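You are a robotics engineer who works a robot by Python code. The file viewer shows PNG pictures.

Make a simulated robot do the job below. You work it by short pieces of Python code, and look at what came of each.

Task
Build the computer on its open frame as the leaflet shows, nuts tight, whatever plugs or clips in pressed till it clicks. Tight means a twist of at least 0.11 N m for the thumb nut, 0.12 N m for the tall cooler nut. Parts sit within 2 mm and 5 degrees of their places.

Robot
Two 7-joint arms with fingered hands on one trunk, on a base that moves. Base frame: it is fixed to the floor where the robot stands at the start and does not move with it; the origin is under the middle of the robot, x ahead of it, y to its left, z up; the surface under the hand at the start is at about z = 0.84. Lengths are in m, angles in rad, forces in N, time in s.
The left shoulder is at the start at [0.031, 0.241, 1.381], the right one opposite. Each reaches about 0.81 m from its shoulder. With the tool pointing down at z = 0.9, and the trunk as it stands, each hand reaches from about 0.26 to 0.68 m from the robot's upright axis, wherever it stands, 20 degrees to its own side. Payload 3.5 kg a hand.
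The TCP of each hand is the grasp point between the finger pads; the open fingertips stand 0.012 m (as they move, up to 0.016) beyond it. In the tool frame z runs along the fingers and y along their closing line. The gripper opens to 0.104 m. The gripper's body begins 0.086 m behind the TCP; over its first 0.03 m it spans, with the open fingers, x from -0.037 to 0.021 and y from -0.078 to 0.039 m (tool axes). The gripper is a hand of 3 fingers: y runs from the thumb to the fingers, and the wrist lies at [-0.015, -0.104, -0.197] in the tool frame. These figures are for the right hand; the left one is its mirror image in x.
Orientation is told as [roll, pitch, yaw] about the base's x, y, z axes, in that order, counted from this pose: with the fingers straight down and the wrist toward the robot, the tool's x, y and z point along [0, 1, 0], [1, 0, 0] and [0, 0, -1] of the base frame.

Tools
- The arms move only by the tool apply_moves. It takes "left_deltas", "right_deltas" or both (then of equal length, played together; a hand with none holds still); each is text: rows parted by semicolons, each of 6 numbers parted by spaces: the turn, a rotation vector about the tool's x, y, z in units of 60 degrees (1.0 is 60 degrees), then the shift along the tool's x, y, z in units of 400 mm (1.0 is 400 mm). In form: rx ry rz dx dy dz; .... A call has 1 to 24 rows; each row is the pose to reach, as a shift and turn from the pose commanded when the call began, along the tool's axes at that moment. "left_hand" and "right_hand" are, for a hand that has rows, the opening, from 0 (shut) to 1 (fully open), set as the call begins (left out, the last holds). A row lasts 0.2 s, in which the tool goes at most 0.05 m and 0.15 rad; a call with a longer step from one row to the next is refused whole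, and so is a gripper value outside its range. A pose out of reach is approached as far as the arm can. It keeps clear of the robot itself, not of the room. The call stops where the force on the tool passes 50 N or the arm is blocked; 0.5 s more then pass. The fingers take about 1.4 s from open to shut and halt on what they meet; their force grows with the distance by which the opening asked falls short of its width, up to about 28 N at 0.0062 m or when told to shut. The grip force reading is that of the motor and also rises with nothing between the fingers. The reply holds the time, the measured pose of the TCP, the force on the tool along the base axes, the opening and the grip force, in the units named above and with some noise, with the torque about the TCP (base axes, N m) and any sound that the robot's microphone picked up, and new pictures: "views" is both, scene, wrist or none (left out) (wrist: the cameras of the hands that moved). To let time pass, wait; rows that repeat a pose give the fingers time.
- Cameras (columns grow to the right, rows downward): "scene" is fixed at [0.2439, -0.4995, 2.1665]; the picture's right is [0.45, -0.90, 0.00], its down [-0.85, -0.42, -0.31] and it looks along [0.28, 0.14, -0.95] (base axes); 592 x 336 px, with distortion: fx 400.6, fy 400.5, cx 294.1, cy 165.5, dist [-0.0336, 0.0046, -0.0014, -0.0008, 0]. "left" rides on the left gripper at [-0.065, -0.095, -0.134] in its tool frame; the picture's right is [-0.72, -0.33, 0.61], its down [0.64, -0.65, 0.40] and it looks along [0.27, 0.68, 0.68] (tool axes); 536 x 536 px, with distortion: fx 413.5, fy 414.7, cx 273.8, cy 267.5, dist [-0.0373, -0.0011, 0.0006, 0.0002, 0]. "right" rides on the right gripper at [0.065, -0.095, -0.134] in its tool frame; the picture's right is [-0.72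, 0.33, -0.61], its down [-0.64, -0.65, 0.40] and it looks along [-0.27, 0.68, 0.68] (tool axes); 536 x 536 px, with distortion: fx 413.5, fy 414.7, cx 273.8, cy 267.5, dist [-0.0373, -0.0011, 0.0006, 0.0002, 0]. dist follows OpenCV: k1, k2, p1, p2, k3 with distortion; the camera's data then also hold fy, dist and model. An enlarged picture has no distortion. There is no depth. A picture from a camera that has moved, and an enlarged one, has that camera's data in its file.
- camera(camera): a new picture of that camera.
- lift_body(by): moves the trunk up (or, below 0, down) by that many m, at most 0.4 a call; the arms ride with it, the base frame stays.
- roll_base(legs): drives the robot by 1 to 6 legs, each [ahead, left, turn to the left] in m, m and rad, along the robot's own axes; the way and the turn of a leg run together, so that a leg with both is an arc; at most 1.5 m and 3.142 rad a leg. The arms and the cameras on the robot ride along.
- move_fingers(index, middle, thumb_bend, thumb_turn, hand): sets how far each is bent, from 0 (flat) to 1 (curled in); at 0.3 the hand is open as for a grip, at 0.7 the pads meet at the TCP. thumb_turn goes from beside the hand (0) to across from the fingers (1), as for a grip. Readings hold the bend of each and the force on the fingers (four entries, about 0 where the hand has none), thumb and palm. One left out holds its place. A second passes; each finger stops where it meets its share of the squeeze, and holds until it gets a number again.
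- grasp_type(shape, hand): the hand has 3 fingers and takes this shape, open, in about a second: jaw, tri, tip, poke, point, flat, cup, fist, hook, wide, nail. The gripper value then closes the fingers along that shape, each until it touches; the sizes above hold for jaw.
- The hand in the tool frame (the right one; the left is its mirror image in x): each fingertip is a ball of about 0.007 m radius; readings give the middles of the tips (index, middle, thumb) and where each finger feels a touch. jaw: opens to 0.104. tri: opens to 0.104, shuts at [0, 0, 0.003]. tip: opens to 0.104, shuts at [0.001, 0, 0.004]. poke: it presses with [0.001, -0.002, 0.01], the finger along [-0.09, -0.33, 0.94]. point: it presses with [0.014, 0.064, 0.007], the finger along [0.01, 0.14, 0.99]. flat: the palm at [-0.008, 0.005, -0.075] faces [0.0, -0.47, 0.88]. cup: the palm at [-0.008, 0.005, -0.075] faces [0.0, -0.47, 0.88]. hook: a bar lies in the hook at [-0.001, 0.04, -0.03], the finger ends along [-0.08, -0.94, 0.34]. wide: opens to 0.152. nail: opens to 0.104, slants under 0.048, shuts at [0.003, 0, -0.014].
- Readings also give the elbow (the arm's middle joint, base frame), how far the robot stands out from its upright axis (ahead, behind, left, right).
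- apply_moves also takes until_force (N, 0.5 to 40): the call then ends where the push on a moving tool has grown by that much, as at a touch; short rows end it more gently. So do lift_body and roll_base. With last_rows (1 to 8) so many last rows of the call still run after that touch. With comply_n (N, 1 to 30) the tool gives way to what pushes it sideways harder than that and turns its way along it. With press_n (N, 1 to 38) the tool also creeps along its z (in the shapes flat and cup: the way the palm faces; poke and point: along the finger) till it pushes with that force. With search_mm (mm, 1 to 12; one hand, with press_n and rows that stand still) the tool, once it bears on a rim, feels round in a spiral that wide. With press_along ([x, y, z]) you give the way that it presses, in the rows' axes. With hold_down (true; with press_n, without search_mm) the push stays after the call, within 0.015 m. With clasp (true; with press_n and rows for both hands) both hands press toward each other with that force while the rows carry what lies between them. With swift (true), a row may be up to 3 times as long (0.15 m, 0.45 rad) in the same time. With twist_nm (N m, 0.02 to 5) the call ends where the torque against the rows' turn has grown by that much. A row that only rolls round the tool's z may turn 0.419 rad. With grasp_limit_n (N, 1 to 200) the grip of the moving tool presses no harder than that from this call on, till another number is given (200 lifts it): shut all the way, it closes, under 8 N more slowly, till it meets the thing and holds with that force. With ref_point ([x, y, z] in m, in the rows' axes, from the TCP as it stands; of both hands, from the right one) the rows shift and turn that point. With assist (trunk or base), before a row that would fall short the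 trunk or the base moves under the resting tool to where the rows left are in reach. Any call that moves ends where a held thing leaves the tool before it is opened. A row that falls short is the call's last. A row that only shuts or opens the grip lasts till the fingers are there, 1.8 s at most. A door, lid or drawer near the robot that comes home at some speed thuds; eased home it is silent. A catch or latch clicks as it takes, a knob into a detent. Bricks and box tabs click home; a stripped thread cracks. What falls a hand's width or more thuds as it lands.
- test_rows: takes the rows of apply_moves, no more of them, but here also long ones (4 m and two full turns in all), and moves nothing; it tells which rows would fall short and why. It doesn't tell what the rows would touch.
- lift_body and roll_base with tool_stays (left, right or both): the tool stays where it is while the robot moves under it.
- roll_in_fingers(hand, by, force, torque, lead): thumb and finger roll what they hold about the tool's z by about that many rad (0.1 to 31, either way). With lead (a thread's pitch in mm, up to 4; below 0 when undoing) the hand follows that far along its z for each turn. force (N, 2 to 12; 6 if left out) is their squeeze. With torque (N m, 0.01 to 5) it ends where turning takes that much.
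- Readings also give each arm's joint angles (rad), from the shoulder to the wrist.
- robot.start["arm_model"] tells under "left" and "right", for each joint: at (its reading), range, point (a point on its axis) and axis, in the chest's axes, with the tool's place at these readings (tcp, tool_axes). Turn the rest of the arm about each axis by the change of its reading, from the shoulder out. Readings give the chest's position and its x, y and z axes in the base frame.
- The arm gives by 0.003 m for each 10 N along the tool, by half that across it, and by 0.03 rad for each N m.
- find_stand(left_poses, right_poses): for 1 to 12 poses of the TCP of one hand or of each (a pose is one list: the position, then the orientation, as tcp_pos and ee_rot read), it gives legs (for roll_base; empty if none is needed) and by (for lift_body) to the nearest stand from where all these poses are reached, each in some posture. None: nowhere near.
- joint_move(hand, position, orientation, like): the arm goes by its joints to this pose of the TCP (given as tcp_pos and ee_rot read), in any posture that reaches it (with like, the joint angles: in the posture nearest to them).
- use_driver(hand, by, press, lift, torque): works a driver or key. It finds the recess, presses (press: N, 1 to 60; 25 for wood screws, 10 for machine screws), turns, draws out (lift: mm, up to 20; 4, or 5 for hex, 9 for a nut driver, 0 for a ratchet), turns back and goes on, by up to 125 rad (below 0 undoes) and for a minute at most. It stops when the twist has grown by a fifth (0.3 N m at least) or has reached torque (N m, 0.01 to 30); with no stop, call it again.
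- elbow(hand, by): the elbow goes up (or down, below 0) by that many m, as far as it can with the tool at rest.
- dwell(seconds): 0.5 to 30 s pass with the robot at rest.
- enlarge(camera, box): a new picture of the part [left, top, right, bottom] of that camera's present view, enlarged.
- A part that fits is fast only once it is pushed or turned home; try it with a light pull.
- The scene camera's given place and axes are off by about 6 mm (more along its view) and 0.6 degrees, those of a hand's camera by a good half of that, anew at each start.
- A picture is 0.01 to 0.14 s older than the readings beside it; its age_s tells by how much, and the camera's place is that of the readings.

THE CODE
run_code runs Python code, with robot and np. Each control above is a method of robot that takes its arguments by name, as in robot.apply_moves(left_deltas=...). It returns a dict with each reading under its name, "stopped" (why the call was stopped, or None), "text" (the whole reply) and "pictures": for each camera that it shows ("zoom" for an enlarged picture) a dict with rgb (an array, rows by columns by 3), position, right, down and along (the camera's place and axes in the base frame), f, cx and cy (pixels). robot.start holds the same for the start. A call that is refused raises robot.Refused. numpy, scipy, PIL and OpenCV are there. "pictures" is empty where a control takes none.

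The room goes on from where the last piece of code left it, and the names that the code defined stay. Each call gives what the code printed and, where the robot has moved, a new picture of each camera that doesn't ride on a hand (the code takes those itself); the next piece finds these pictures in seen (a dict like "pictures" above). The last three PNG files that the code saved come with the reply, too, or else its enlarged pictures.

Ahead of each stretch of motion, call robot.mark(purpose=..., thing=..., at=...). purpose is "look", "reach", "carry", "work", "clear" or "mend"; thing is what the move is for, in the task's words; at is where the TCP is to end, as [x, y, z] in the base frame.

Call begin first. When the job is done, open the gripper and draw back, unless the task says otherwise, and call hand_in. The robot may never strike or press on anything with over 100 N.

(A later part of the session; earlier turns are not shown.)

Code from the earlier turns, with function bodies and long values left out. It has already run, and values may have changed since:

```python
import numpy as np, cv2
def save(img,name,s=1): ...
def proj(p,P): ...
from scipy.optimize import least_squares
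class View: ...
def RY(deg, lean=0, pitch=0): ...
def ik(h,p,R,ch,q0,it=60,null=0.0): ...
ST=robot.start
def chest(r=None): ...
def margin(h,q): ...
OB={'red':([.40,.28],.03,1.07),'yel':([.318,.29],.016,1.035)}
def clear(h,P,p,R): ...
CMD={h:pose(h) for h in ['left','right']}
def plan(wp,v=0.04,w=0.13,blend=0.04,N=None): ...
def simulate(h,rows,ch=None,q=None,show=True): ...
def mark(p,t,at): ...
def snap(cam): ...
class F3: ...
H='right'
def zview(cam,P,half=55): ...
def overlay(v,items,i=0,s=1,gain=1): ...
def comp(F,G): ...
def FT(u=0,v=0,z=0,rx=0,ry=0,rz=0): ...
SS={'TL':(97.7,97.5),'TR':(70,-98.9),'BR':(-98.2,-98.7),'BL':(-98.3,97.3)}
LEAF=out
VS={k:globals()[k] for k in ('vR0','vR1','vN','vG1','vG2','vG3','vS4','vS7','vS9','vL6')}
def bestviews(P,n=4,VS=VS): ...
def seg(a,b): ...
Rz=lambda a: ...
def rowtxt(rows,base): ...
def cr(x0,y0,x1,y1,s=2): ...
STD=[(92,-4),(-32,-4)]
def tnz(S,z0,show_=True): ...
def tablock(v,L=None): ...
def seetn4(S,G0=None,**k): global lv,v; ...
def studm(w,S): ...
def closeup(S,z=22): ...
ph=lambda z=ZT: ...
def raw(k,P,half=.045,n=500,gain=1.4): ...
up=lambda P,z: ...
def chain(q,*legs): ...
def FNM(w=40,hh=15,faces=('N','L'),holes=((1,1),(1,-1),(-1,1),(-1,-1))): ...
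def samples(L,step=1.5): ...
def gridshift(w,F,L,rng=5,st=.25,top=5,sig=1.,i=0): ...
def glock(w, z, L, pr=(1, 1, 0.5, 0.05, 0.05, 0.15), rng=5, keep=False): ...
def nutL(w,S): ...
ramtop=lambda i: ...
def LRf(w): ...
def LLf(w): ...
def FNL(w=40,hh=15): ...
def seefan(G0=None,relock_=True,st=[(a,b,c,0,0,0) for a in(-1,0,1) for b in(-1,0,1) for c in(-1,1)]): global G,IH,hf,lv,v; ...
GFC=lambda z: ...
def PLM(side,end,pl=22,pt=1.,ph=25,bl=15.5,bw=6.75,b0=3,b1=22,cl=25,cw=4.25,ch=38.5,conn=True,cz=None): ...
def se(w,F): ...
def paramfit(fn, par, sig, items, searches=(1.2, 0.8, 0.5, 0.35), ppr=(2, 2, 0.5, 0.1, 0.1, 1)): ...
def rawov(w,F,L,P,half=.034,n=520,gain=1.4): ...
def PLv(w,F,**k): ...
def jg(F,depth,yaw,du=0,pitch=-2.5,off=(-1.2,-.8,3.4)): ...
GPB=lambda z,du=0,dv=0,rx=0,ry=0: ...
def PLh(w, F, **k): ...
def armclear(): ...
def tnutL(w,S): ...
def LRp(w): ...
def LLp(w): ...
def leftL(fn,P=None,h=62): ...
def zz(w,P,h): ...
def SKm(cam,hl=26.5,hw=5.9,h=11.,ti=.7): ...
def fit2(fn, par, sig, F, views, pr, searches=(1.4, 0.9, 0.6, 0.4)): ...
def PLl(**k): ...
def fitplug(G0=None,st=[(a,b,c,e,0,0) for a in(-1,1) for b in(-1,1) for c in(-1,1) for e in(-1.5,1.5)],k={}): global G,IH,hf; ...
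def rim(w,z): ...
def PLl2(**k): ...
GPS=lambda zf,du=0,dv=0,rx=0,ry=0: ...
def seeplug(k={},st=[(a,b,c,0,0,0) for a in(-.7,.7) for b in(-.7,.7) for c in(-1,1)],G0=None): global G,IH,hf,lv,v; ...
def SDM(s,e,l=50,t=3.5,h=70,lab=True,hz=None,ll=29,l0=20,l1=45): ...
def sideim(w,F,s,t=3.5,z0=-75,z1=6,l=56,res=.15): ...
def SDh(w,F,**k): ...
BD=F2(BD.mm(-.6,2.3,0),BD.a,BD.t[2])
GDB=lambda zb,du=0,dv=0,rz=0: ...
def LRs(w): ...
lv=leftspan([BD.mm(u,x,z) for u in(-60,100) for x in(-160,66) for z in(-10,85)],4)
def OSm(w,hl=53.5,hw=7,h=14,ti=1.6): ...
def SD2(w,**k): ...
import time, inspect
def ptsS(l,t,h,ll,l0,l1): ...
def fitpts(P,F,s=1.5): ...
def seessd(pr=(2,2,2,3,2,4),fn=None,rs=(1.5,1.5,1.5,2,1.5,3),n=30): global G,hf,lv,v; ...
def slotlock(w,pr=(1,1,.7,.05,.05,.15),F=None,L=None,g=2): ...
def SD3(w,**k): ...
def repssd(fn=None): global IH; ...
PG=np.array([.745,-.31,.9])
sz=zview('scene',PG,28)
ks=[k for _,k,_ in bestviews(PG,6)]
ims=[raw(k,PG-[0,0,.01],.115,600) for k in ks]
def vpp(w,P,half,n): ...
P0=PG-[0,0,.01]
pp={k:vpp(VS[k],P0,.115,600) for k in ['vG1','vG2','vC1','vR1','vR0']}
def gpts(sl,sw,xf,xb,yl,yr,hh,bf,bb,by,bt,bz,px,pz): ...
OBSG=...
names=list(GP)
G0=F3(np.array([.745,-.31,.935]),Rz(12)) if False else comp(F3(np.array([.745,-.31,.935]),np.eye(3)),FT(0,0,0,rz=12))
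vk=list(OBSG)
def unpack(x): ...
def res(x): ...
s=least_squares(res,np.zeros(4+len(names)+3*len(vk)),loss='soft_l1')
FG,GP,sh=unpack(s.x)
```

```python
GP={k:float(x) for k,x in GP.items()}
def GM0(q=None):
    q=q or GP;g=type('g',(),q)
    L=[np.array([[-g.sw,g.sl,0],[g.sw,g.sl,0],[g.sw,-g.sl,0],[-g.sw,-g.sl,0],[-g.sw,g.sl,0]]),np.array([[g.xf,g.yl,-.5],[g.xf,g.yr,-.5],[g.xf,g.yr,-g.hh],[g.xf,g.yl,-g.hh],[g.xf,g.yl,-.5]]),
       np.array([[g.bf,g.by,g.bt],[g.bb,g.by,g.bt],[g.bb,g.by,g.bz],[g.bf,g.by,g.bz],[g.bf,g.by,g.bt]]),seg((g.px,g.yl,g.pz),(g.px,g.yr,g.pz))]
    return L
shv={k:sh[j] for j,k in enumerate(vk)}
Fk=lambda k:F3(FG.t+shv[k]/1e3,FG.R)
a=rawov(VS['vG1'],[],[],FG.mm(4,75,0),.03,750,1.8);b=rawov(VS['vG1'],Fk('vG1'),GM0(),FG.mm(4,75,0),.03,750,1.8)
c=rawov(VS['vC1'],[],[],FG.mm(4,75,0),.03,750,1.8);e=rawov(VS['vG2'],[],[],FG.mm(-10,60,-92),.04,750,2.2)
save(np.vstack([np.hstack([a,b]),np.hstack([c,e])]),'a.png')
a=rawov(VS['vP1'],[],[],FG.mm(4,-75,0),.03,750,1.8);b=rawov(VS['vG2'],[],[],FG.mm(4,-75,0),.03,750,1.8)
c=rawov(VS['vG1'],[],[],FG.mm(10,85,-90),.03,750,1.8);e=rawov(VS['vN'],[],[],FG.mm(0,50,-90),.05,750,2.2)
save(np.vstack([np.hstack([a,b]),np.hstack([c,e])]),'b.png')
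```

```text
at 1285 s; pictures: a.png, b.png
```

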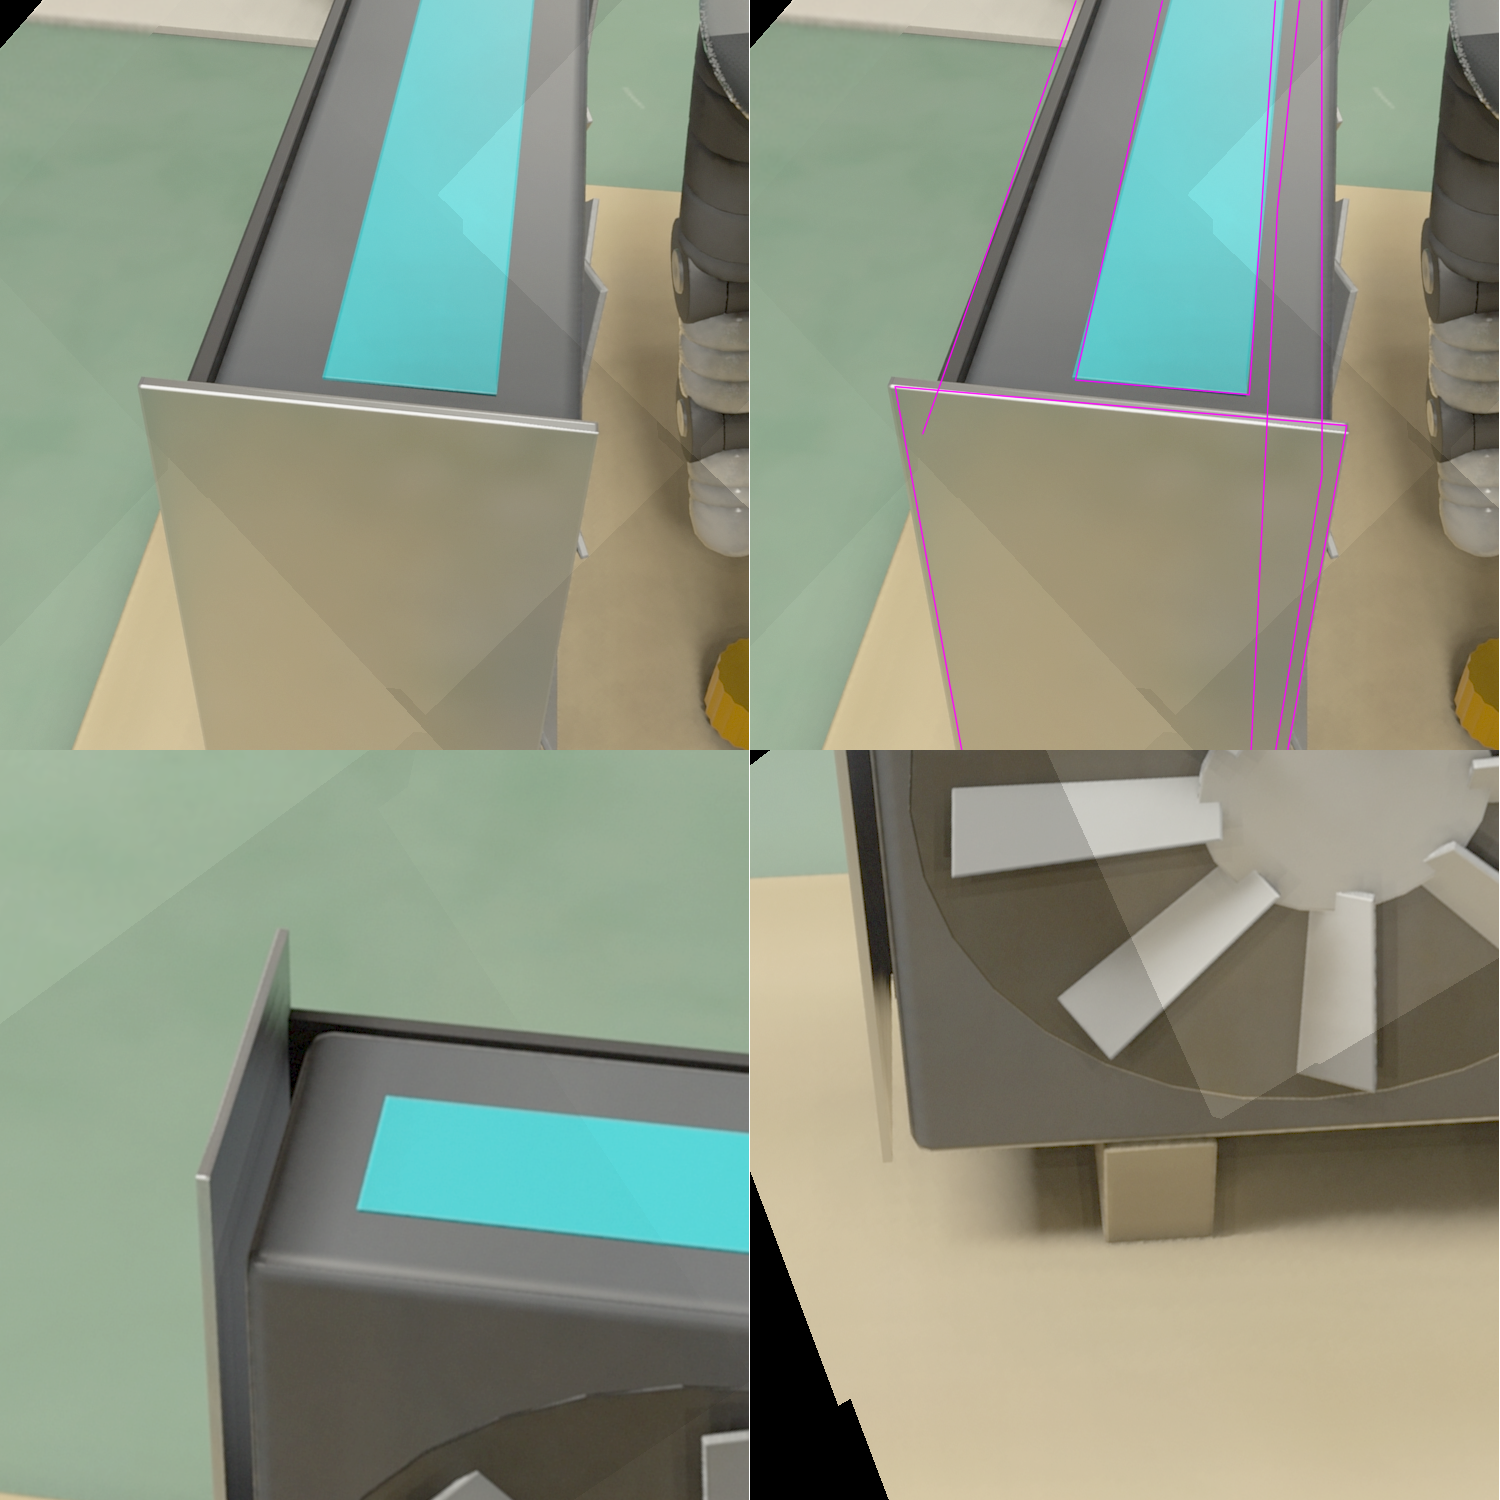

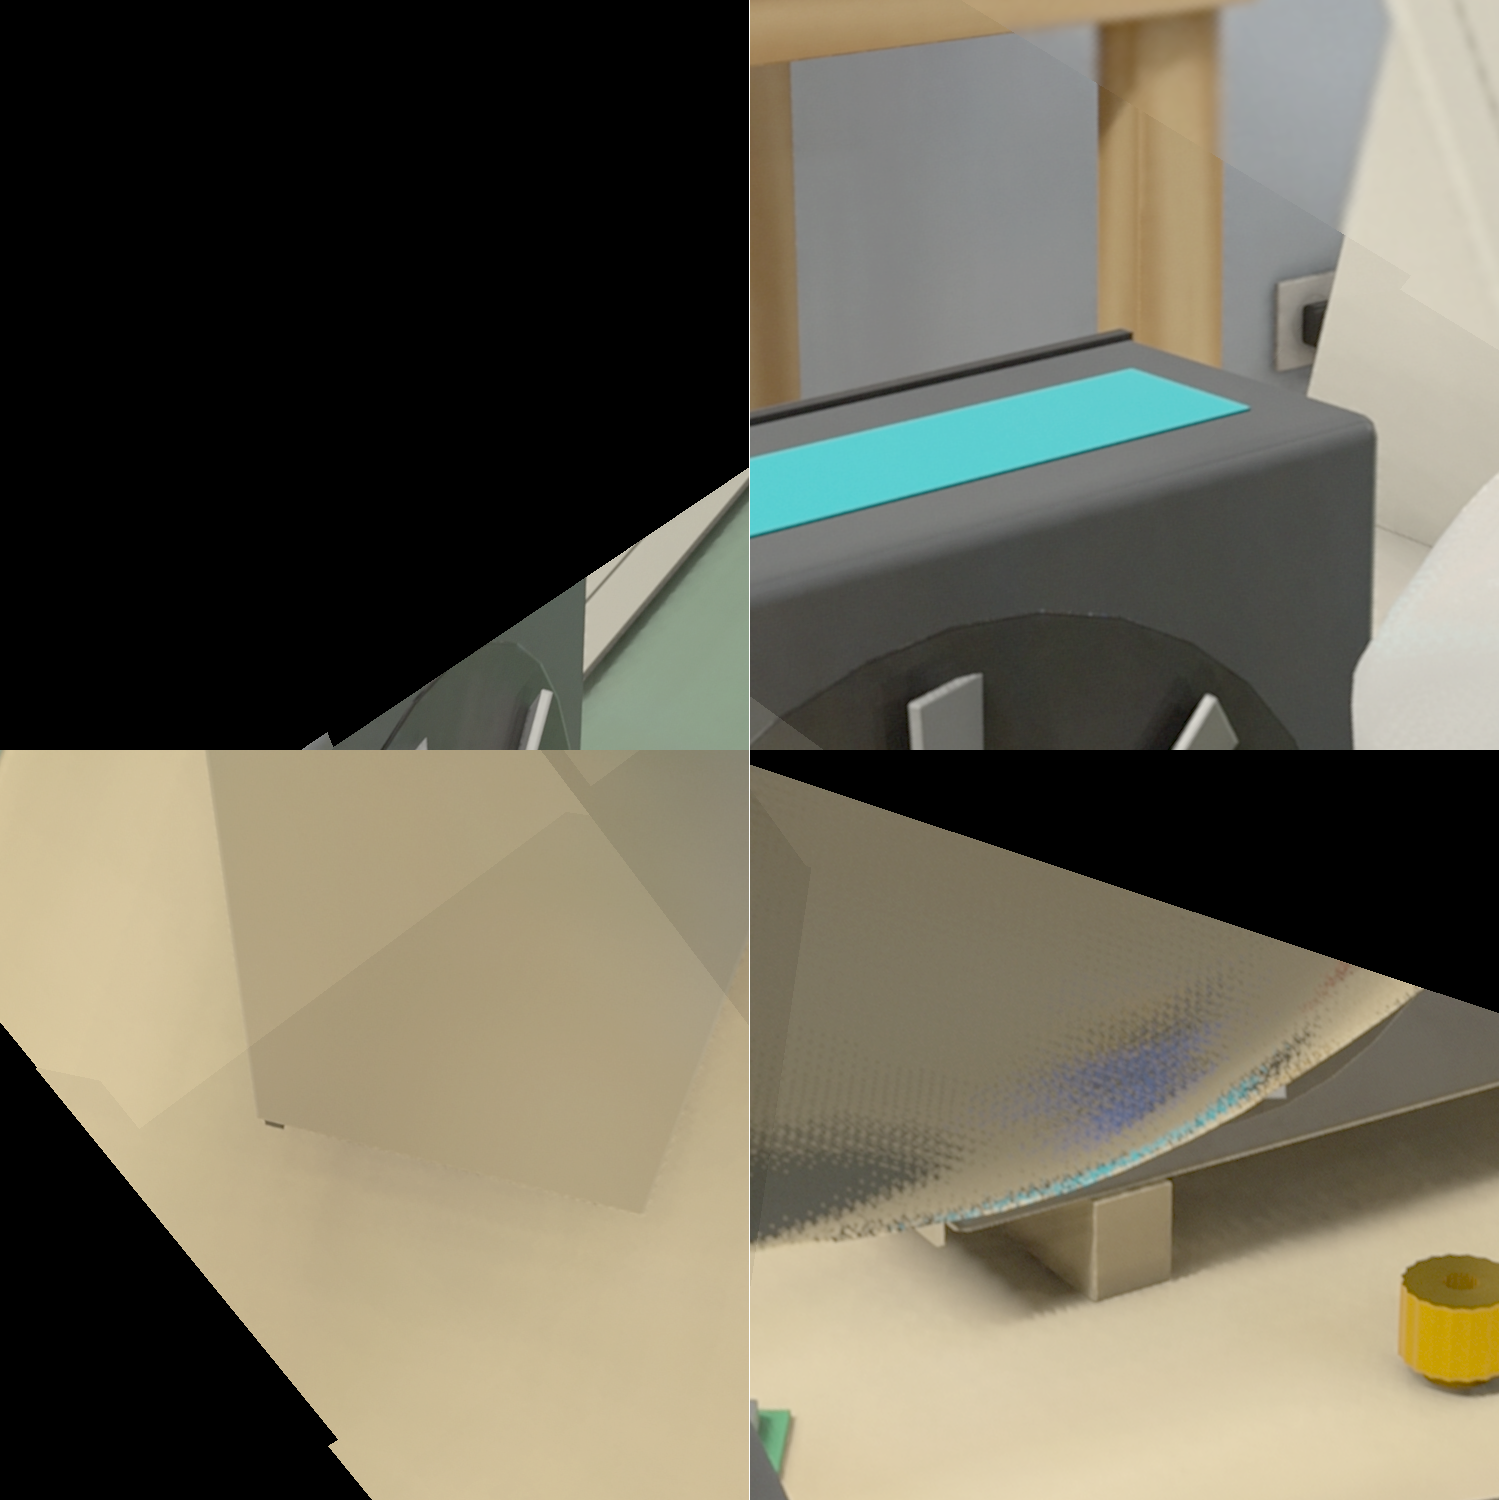

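```python
GQ=dict(sl=75.,sw=7.,xf=-13.,yl=83.,yr=-83.,hh=89.,bf=-13.5,bb=17.8,by=86.,bt=7.7,bz=-91.,pb=16.8,pz=1.2,py=-85.,fr=39.,fy=41.,fz=-45.)
def GM(side,sl,sw,xf,yl,yr,hh,bf,bb,by,bt,bz,pb,pz,py,fr,fy,fz):
    # side: 'L' camera beyond the bracket, 'F' in front
    L=[np.array([[-sw,sl,0],[sw,sl,0],[sw,-sl,0],[-sw,-sl,0],[-sw,sl,0]]),seg((pb,74,pz),(pb,py+1,pz)),seg((pb-1.6,74,pz),(pb-1.6,py+1,pz)),seg((pb,py,pz),(pb-1.6,py,pz))]
    if 'L' in side: L+=[seg((bf,by-1,bt),(bb,by-1,bt)),seg((bb,by,bt-1),(bb,by,bz+1)),seg((bf,by,bt-1),(bf,by,bz+1)),seg((bb,by,bz),(bf,by,bz))]
    else: L+=[seg((bf,by,bt),(bb,by,bt)),seg((bf,by-1,bt),(bb,by-1,bt)),seg((bf,by,bt-1),(bf,by,bz+1)),seg((bb,by-1,bt),(bb,by-1,pz))]
    if 'F' in side:
        L+=[seg((xf,yl-3,-hh),(xf,yr+3,-hh)),seg((xf,yr,-4),(xf,yr,-hh+3))]
        a=np.linspace(0,2*np.pi,25);L+=[np.c_[np.full(25,xf),s*fy+fr*np.cos(a),fz+fr*np.sin(a)] for s in(-1,1)]
    return L
its=[(VS['vG1'],Fk('vG1'),('L',)),(VS['vG2'],Fk('vG2'),('F',)),(VS['vC1'],Fk('vC1'),('F',)),(VS['vR1'],Fk('vR1'),('LF',)),(sz,Fk('s'),('F',))]
sig={k:1. for k in GQ};sig['sl']=.1
t=time.time();GQ2,Fs=paramfit(GM,GQ,sig,its,searches=(1.4,.9,.6,.4),ppr=(1.5,1.5,1.,.3,.3,.5));print({k:round(float(x),2) for k,x in GQ2.items()},Fs,time.time()-t)
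a=rawov(VS['vG1'],Fs[0],GM('L',**GQ2),FG.mm(4,60,-10),.05,750,1.8);b=rawov(VS['vG2'],Fs[1],GM('F',**GQ2),FG.mm(0,0,-45),.1,750,1.8)
c=rawov(VS['vC1'],Fs[2],GM('F',**GQ2),FG.mm(0,45,-35),.06,750,1.8);e=rawov(sz,Fs[4],GM('F',**GQ2),FG.mm(0,0,-35),.1,750,1.5)
save(np.vstack([np.hstack([a,b]),np.hstack([c,e])]),'a.png')
```

```text
{'sl': 75.05, 'sw': 7.01, 'xf': -14.11, 'yl': 83.0, 'yr': -81.52, 'hh': 90.46, 'bf': -13.99, 'bb': 18.12, 'by': 85.0, 'bt': 6.33, 'bz': -92.19, 'pb': 18.1, 'pz': -1.11, 'py': -85.19, 'fr': 39.16, 'fy': 41.02, 'fz': -46.38} [F3 t=[ 734.41 -320.15  952.91] rpy=[-0.05 -0.06 12.13], F3 t=[ 733.11 -322.05  953.73] rpy=[-0.06 -0.28 12.09], F3 t=[ 734.67 -321.42  953.01] rpy=[-0.08 -0.39 12.09], F3 t=[ 733.7  -320.67  954.45] rpy=[ 0.03 -0.33 13.79], F3 t=[ 735.92 -321.68  952.93] rpy=[ 0.    0.   13.17]] 281.18248772621155
at 1285 s; pictures: a.png
```

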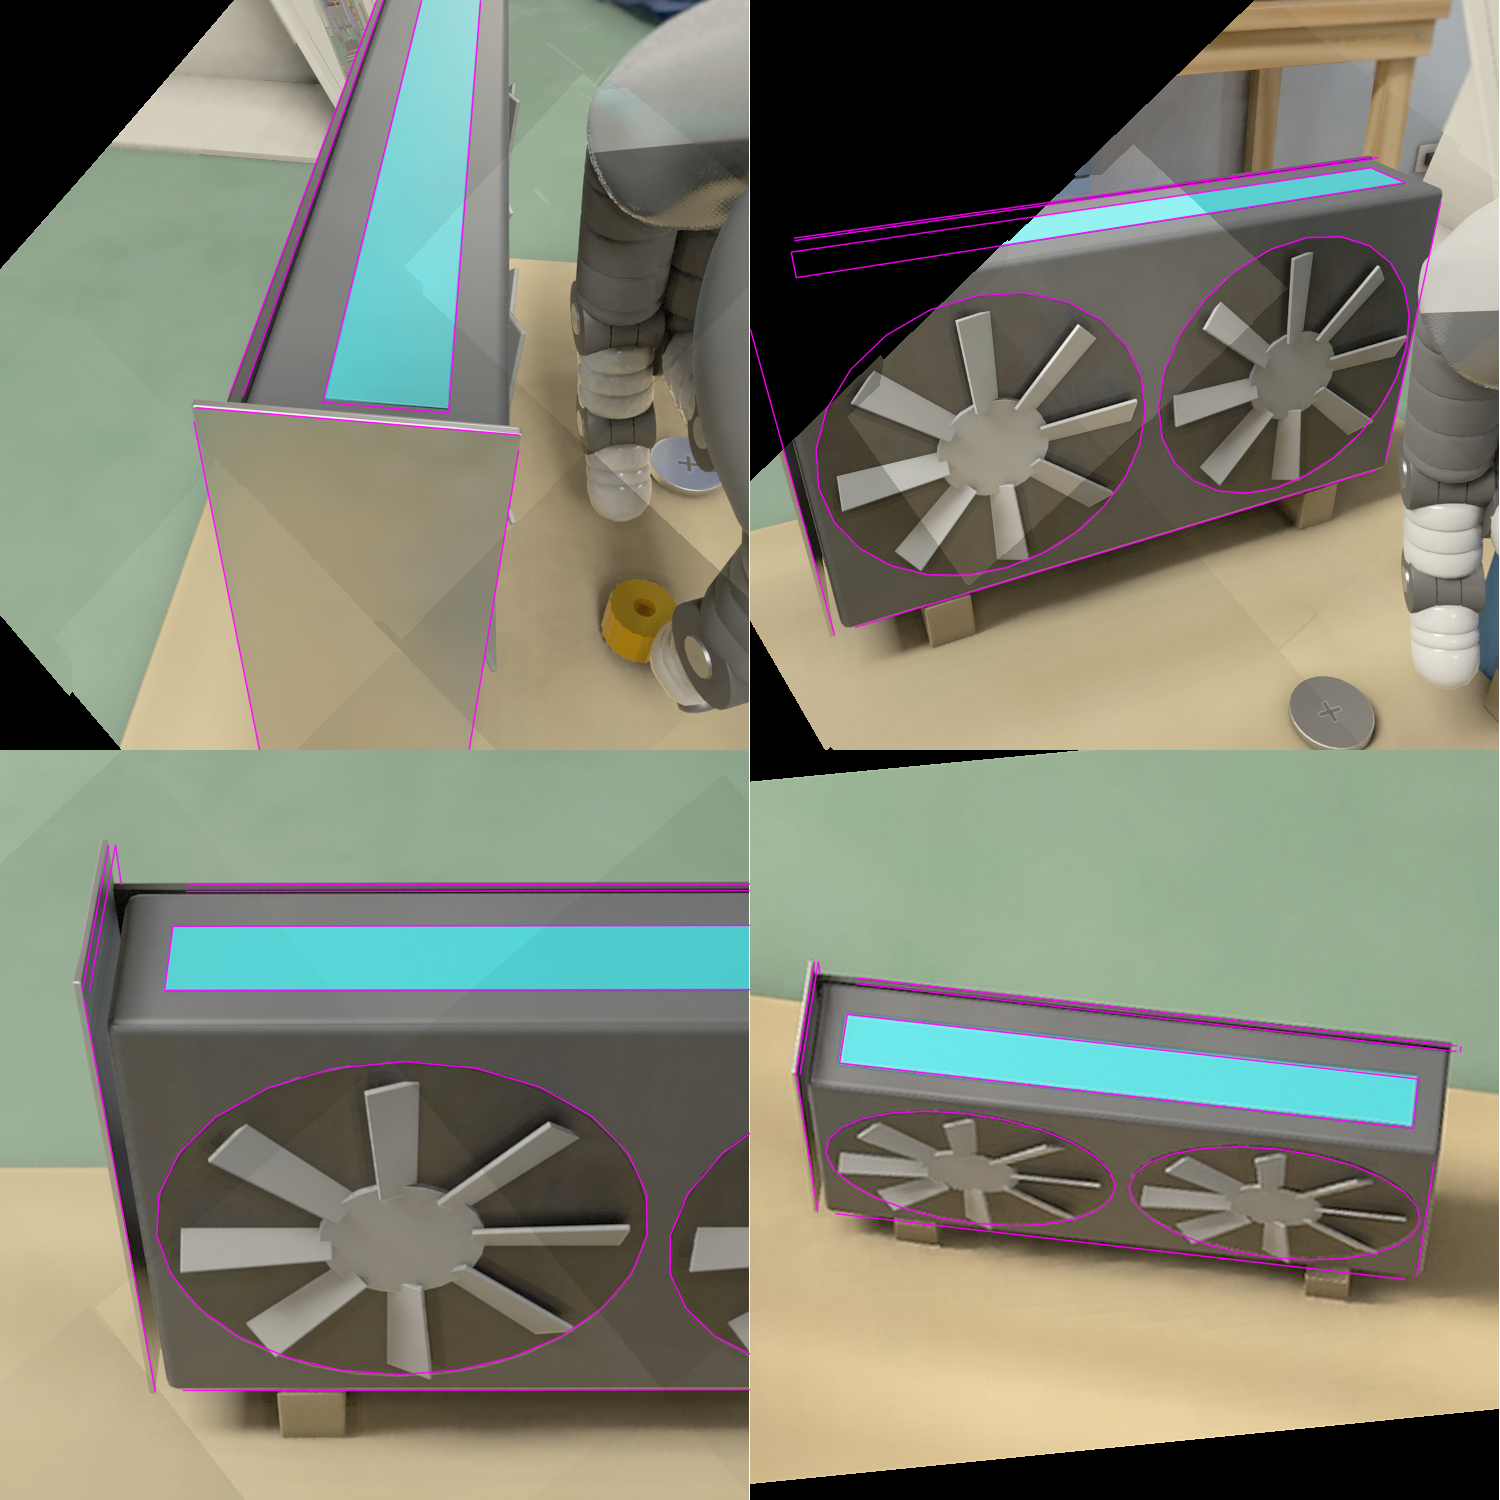

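```python
print(SS,STD)
def cen(x,y,r=9):
    # centroid of the orange ring
    P=LEAF[int(y)-r:int(y)+r+1,int(x)-r:int(x)+r+1].astype(float);w=np.clip(P[...,0]-P[...,2]-35,0,None);Y,X=np.mgrid[:2*r+1,:2*r+1]
    return np.array([(w*X).sum()/w.sum()+int(x)-r,(w*Y).sum()/w.sum()+int(y)-r])
px={'TL':cen(1173,684),'TR':cen(1367,717),'BR':cen(1362,866),'BL':cen(1164,858)};print(px)
def uvof(k):
    s=SS[k];s=np.array(s.t*1e3 if hasattr(s,'t') else s,float);return s[:2]
src=np.array([px[k] for k in px],np.float32);UV=np.array([uvof(k) for k in px]);print(UV)
S=6;toim=lambda u,v:np.array([(130-v)*S,(125-u)*S])
dst=np.array([toim(*x) for x in UV],np.float32);Hh_=cv2.getPerspectiveTransform(src,dst)
RECT=cv2.warpPerspective(LEAF,Hh_,(310*S,255*S),flags=cv2.INTER_CUBIC);im=(255*(RECT/255.)**(1/1.5)).astype(np.uint8)
for u in range(-120,121,10): cv2.line(im,(0,int(toim(u,0)[1])),(25,int(toim(u,0)[1])),(255,255,0),1);cv2.putText(im,str(u),(28,int(toim(u,0)[1])+4),0,.45,(255,255,0),1)
for v_ in range(-170,121,10): cv2.line(im,(int(toim(0,v_)[0]),1500),(int(toim(0,v_)[0]),1530),(255,255,0),1);cv2.putText(im,str(v_),(int(toim(0,v_)[0])-12,1495),0,.45,(255,255,0),1)
for u,v_ in STD+[(0.2,-146.1),(5.3,-97.4),(29.9,-3.7),(-72.4,69),(-72.4,-20)]: cv2.drawMarker(im,tuple(int(x) for x in toim(u,v_)),(255,0,255),0,20,1)
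save(im,'a.png')
```

```text
{'TL': (97.7, 97.5), 'TR': (70, -98.9), 'BR': (-98.35, -98.8), 'BL': (-98.5, 97.35)} [(92, -4), (-32, -4)]
{'TL': array([1172.9088,  683.2648]), 'TR': array([1366.934 ,  716.2319]), 'BR': array([1361.1101,  865.7564]), 'BL': array([1163.6536,  856.9096])}
[[ 97.7   97.5 ]
 [ 70.   -98.9 ]
 [-98.35 -98.8 ]
 [-98.5   97.35]]
at 1285 s; pictures: a.png
```

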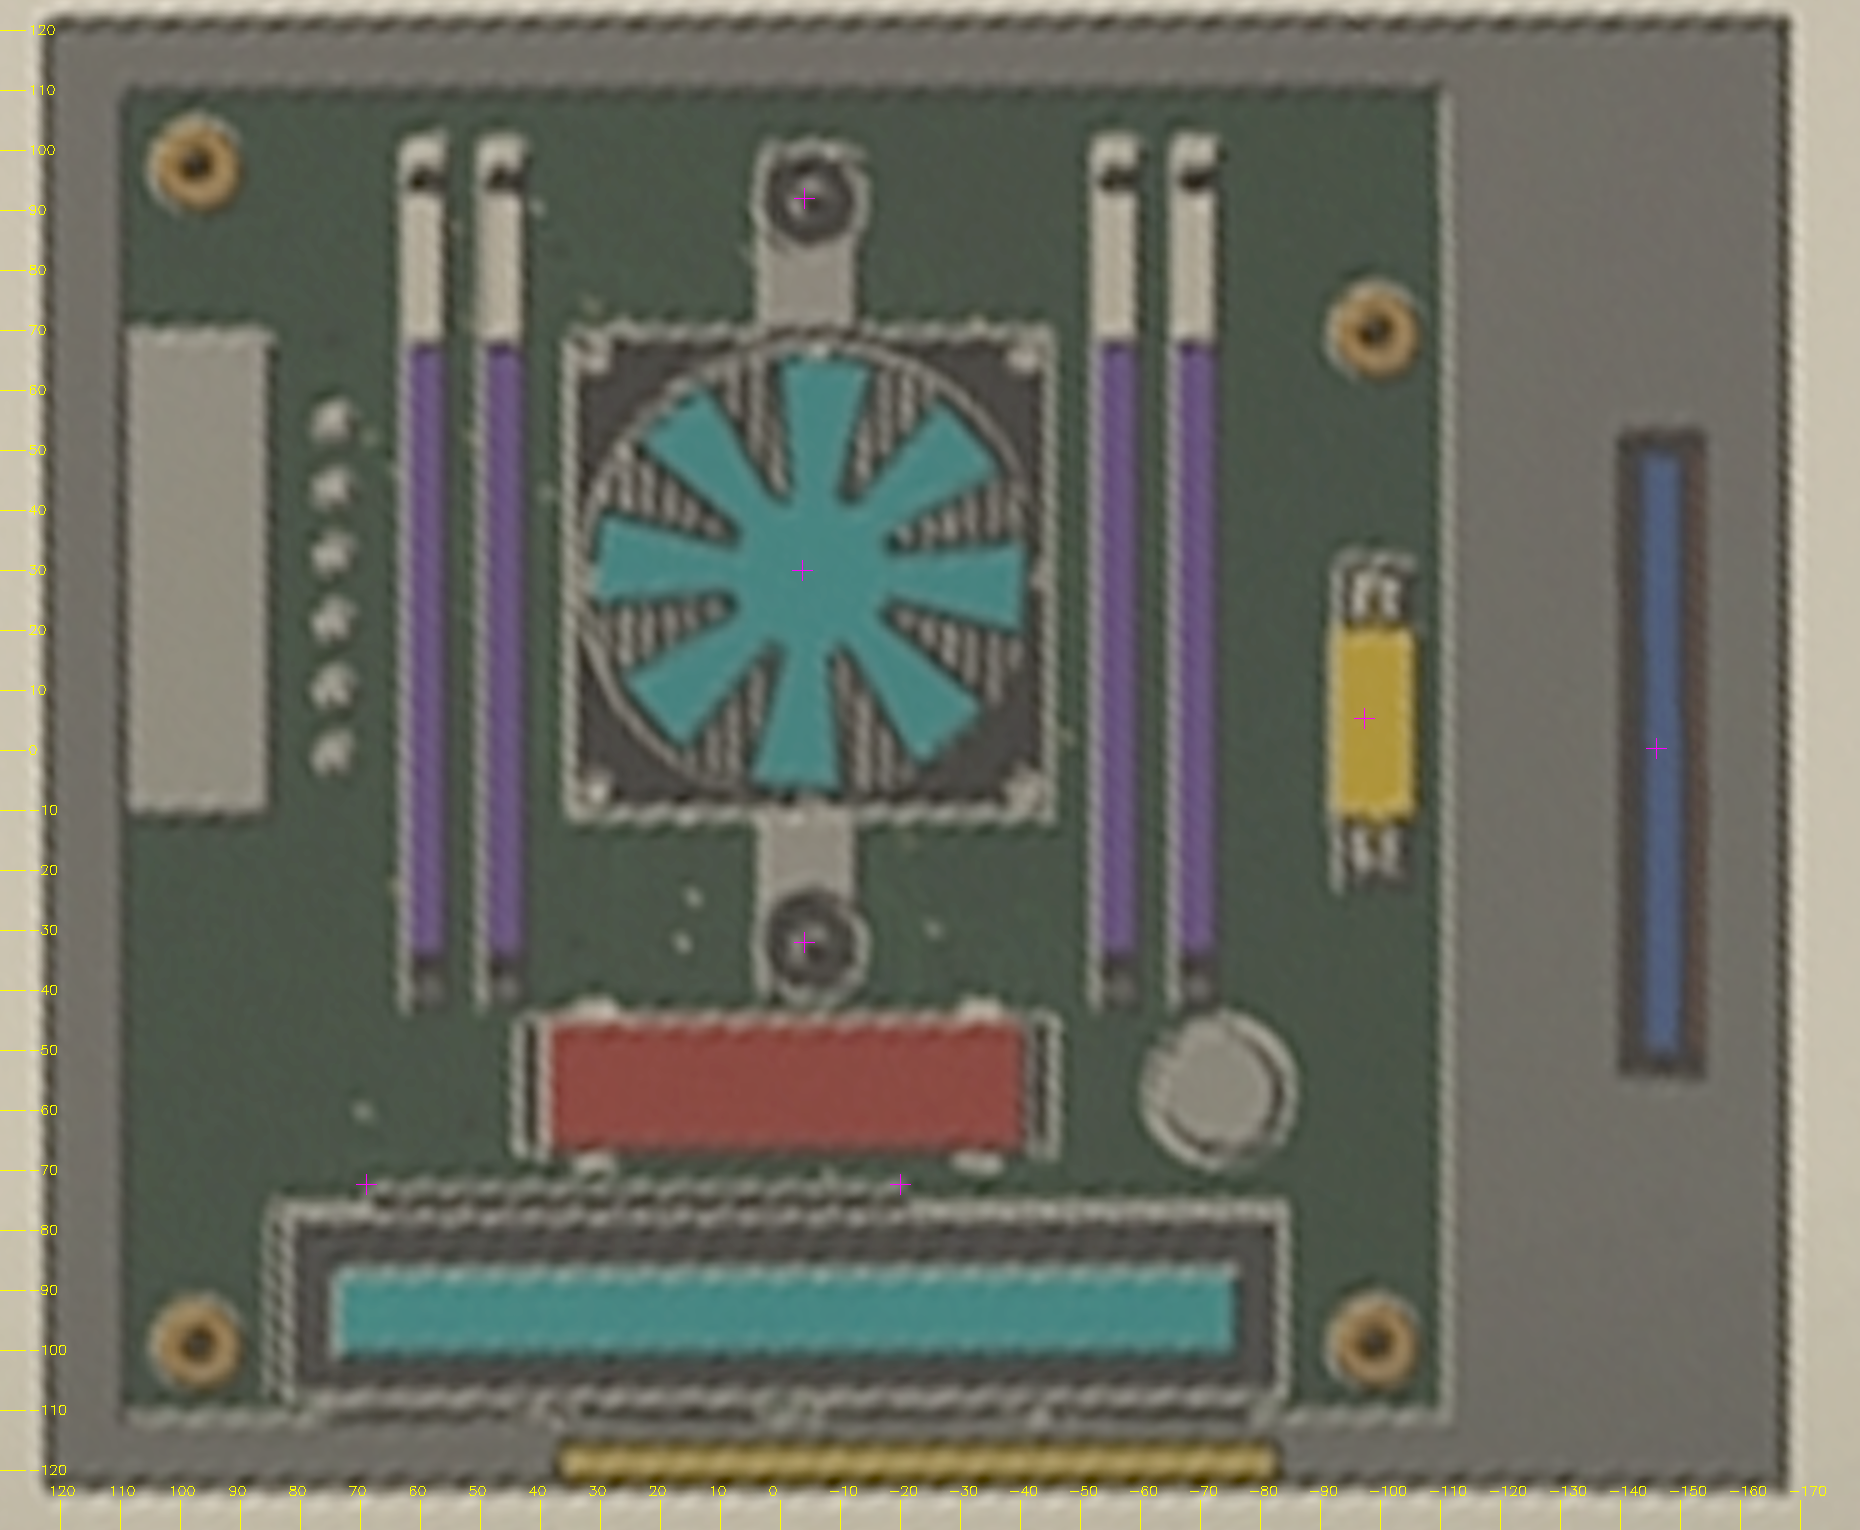

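```python
PSL=BD.mm(-76,24,10);print(bestviews(PSL,8));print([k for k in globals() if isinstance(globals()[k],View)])
a=zz(lv,BD.mm(-76,24,10),45);b=zview('scene',BD.mm(0,-20,10),45)
PCm=lambda u0=-72.4,u1=-80,v0=69,v1=-20,z=10.75:[np.array([[u0,v0,z],[u0,v1,z],[u1,v1,z],[u1,v0,z],[u0,v0,z]]),seg((u1,v0,0),(u1,v1,0)),seg((u1,v0,0),(u1,v0,z))]
save(np.hstack([overlay(a,[],gain=1.6,s=1.7),overlay(a,[(BD,PCm())],gain=1.6,s=1.7)]),'a.png');save(overlay(b,[],gain=1.4,s=2.5),'b.png')
```

```text
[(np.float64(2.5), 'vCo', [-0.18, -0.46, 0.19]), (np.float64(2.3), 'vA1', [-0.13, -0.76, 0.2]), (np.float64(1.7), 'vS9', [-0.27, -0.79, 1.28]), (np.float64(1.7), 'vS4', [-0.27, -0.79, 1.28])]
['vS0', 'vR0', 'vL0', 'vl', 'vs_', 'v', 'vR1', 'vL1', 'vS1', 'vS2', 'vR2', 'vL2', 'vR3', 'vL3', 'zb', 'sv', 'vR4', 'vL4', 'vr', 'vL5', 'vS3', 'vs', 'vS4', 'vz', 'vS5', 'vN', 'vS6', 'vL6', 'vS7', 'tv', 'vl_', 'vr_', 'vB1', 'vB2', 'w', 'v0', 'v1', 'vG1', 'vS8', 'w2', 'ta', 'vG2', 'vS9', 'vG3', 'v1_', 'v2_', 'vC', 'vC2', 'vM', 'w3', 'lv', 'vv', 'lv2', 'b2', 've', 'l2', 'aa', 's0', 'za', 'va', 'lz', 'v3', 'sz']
at 1285 s; pictures: a.png, b.png
```

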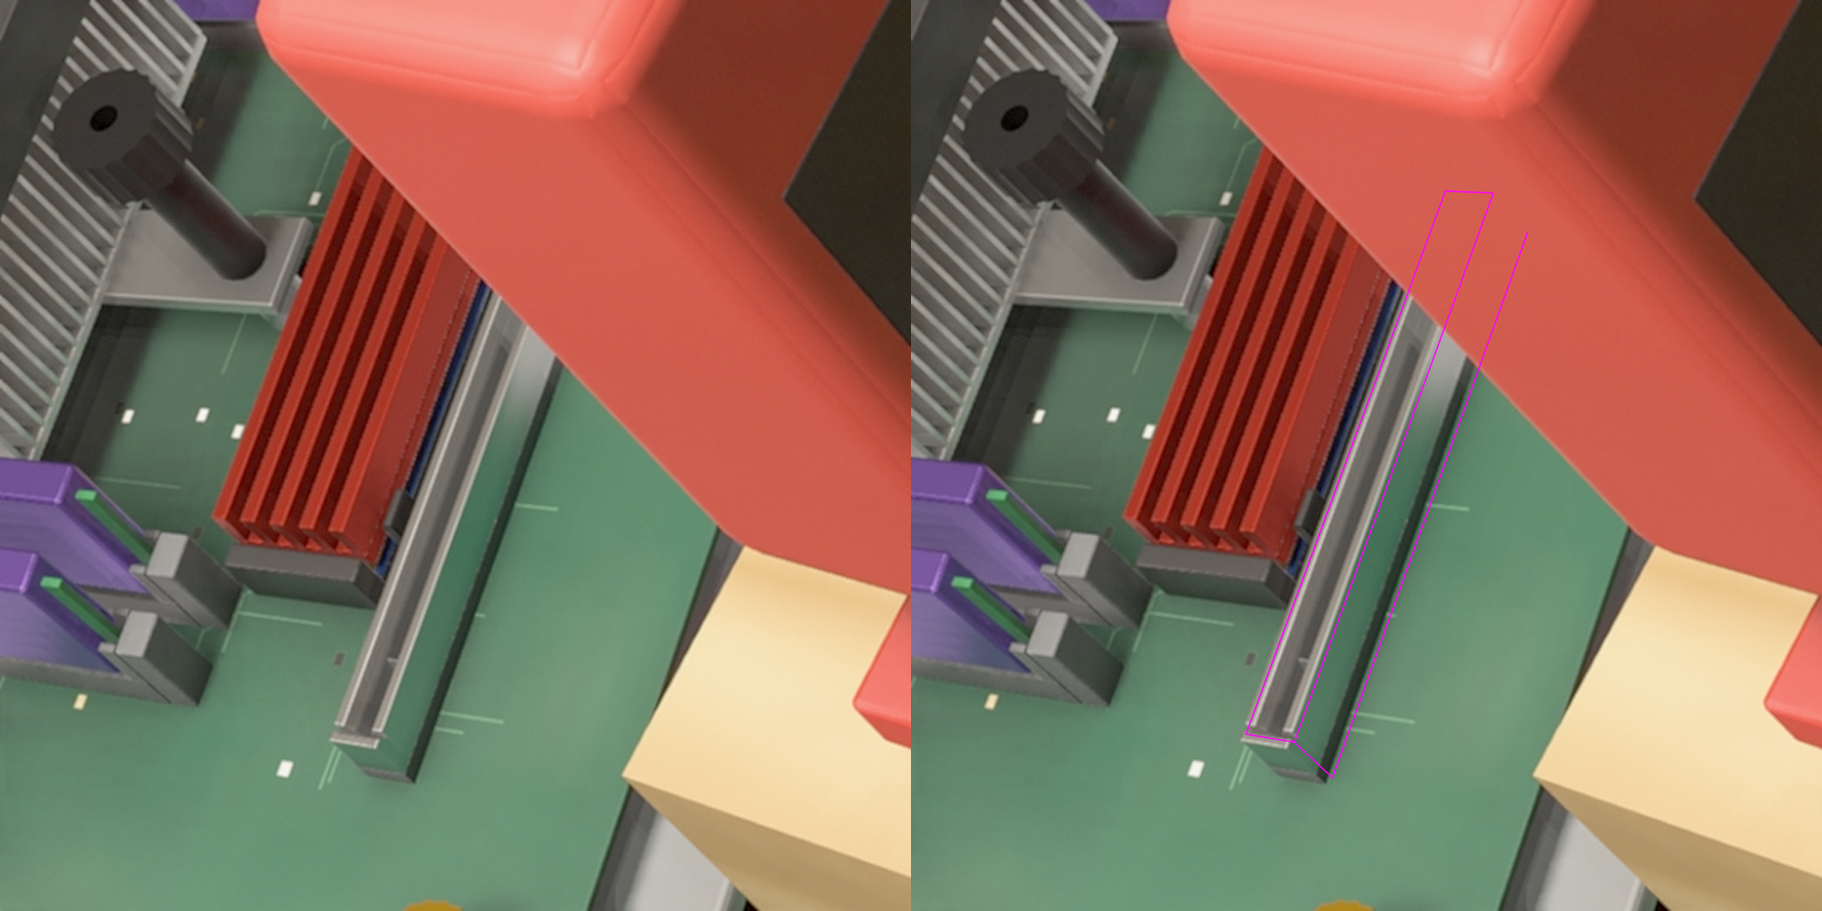

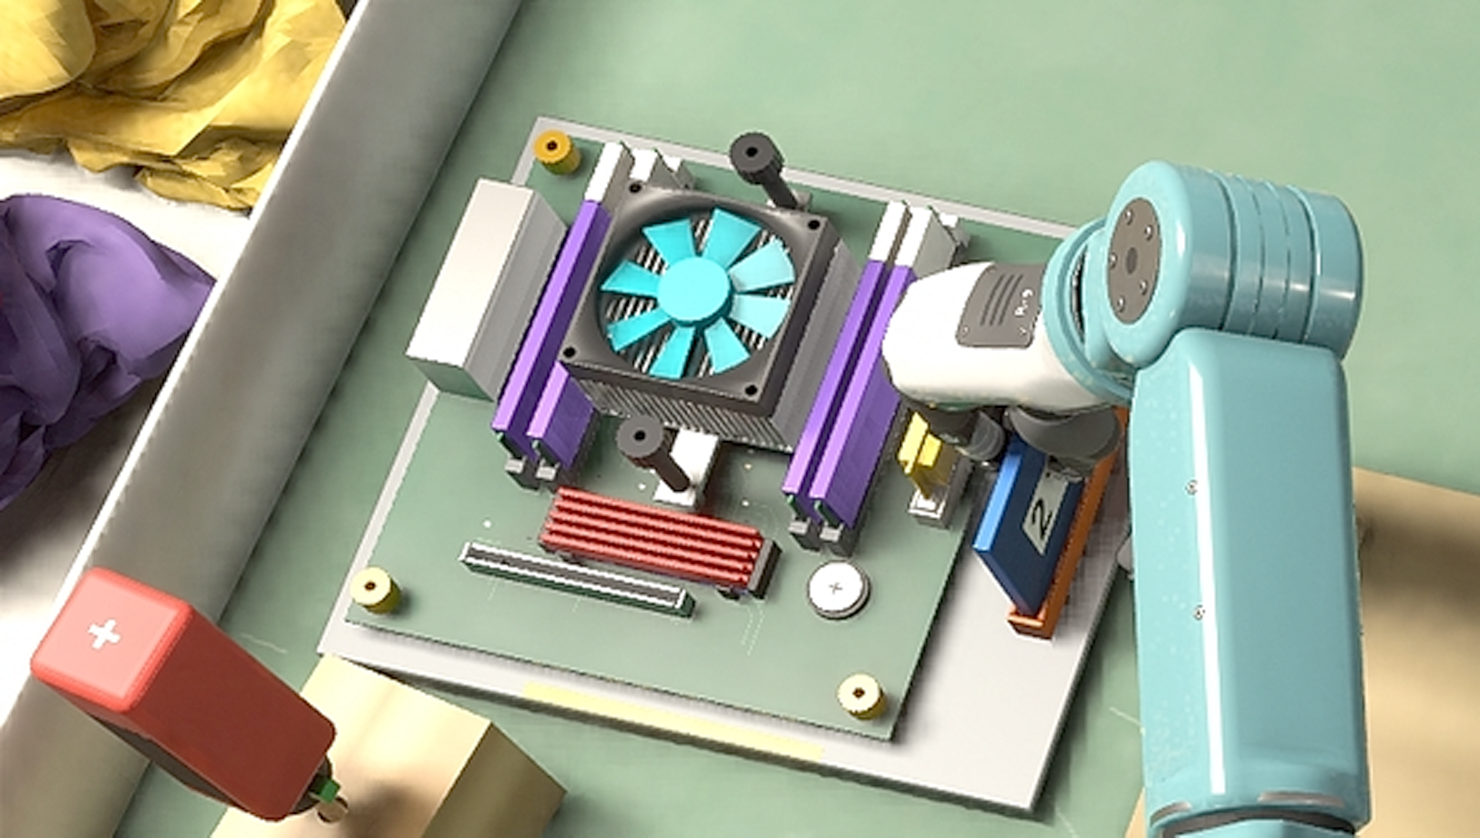

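```python
OB['gpuL']=([.727,-.28],.04,.96);OB['gpuR']=([.743,-.36],.04,.955)
GT0=comp(BD,FT(-93,0,104));print(GT0,BD)
ch=chest();q0=np.array(ST['right_joint angles'])
def gg(F,y=8,dep=12,lean=0,pitch=0,off=(-1.2,-.8,3.4)):
    R_=F.R@RY(0,lean,pitch);return (F.mm(1.75,y,-dep)-R_@np.array(off)/1e3,R_)
for lean in(-25,-12,0,12,25):
  for pitch in(-2,4,8):
    p,R_=gg(GT0,8,12,lean,pitch);q,e,P=ik(H,p,R_,ch,q0,it=30,null=.05);q,e,P=ik(H,p,R_,ch,q,it=30)
    p2,R2=gg(FG,8,12,lean,pitch);q2,e2,P2=ik(H,p2,R2,ch,q0,it=30,null=.05);q2,e2,P2=ik(H,p2,R2,ch,q2,it=30)
    print(lean,pitch,'place err %.4f m %.2f'%(e,margin(H,q)),[round(x,3) if not isinstance(x,str) else x for x in clear(H,P,p,R_)],'cam',np.round(p+R_@[.065,-.095,-.134],3),'pick err %.4f m %.2f'%(e2,margin(H,q2)))
# a look at the hand camera's body
w=View('left',snap('left'));uv=proj(w.fixed()[0],ST['right_tcp_pos']+CMD[H][1]@np.array([.03,-.08,-.12]));print(uv)
save(overlay(zview('left',ST['right_tcp_pos']+CMD[H][1]@np.array([.03,-.08,-.12]),110),[],gain=1.3,s=1.6),'a.png')
```

```text
F3 t=[516.05 266.86 967.33] rpy=[ 0.    0.   13.16] F3 t=[606.61 288.03 863.33] rpy=[ 0.    0.   13.16]
-25 -2 place err 0.0000 m 0.26 [np.float64(-0.022), 'red'] cam [0.393 0.366 1.049] pick err 0.0000 m 0.77
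-25 4 place err 0.0000 m 0.18 [np.float64(-0.008), 'red'] cam [0.406 0.373 1.058] pick err 0.0000 m 0.76
-25 8 place err 0.0000 m 0.12 [np.float64(0.002), 'red'] cam [0.416 0.378 1.063] pick err 0.0000 m 0.75
-12 -2 place err 0.0000 m 0.28 [np.float64(-0.012), 'red'] cam [0.399 0.343 1.073] pick err 0.0000 m 0.73
-12 4 place err 0.0000 m 0.23 [np.float64(0.0), 'red'] cam [0.412 0.348 1.082] pick err 0.0000 m 0.72
-12 8 place err 0.0000 m 0.16 [np.float64(0.009), 'red'] cam [0.422 0.351 1.087] pick err 0.0000 m 0.71
0 -2 place err 0.0000 m 0.30 [np.float64(-0.01), 'red'] cam [0.405 0.317 1.089] pick err 0.0000 m 0.68
0 4 place err 0.0000 m 0.29 [np.float64(0.0), 'red'] cam [0.419 0.32  1.099] pick err 0.0000 m 0.61
0 8 place err 0.0000 m 0.22 [np.float64(0.007), 'red'] cam [0.429 0.323 1.105] pick err 0.0000 m 0.54
12 -2 place err 0.0000 m 0.31 [np.float64(0.001), 'red'] cam [0.411 0.288 1.1  ] pick err 0.0000 m 0.39
12 4 place err 0.0000 m 0.38 [np.float64(0.011), 'red'] cam [0.426 0.29  1.11 ] pick err 0.0000 m 0.26
12 8 place err 0.0000 m 0.33 [np.float64(0.016), 'red'] cam [0.436 0.291 1.115] pick err 0.0000 m 0.13
25 -2 place err 0.0000 m 0.31 [np.float64(0.007), 'red'] cam [0.419 0.256 1.105] pick err 0.0103 m -0.12
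25 4 place err 0.0000 m 0.39 [np.float64(0.019), 'red'] cam [0.434 0.255 1.113] pick err 0.0213 m -0.12
25 8 place err 0.0000 m 0.44 [np.float64(0.026), 'red'] cam [0.444 0.255 1.119] pick err 0.0282 m -0.42
[419.958  121.9484]
at 1285 s; pictures: a.png
```

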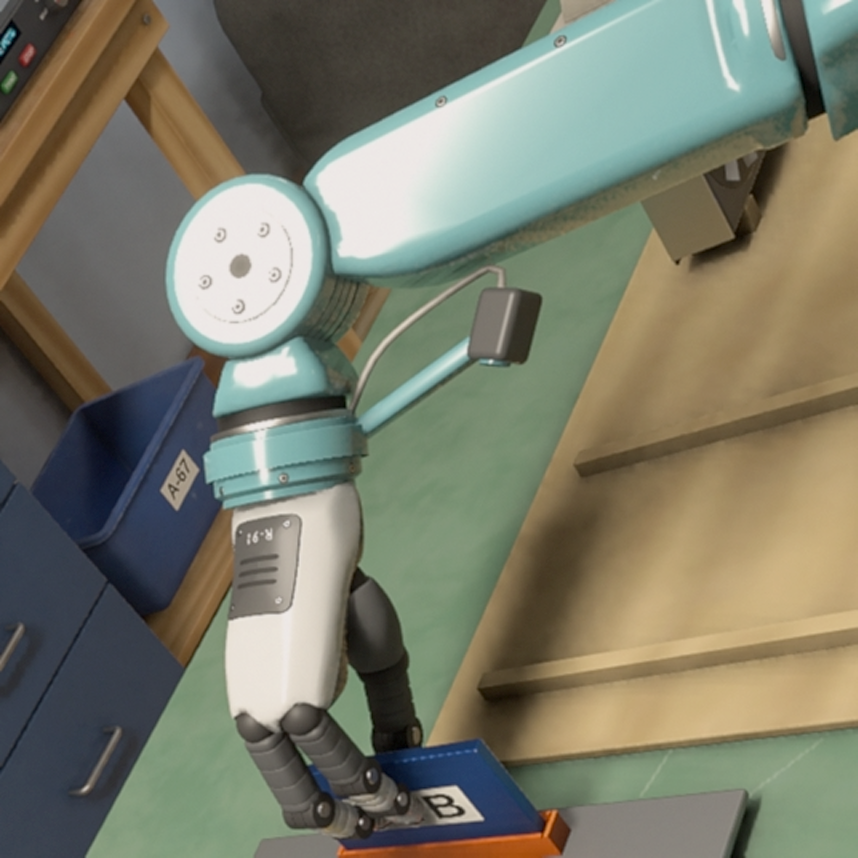

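```python
FG=F3(np.array([.7346,-.3214,.953]),np.eye(3));FG=comp(FG,FT(0,0,0,rz=12.6))
GL,GPi=10,2
pg=gg(FG,3,12,GL,GPi);hov=(pg[0]+np.array([0,0,.042]),pg[1])
x,R_=CMD[H];mark('clear','SSD',x+[0,0,.055])
rows=[(x+[0,0,.0005],R_)]*3+[(x+[0,0,z],R_) for z in(.006,.018,.036,.055)]
simulate(H,rows)
mid=(np.array([.70,-.10,1.02]),RY(50,5,0))
CM=CMD[H];CMD[H]=rows[-1];rw=plan({H:[up(rows[-1],.03) if False else (rows[-1][0]+[0,-.01,.035],R_),mid,(hov[0]+[0,.01,.025],hov[1]),hov]})[H];CMD[H]=CM
simulate(H,rows+rw);print(len(rw))
print(robot.test_rows(right_deltas=rowtxt((rows+rw)[::2][:24],CMD[H]))['text'][:300])
```

```text
right rows 7 err 0.0001 margin 0.51 clear 0.096 cool row 0 elbow [ 0.4323 -0.1115  1.0804] q [ 0.11  0.66  0.54  1.51  1.19 -1.49 -1.05]
right rows 22 err 0.0001 margin 0.38 clear 0.087 gpuL row 21 elbow [ 0.4141 -0.243   1.1515] q [-0.44  0.84  1.7   0.91  0.92 -1.4  -0.66]
15
every row is in reach
right fingertips at the last pose, as now bent (base frame): [[0.74, -0.303, 0.998], [0.745, -0.318, 0.995], [0.728, -0.314, 0.999]]
at 1285 s; pictures: scene
```

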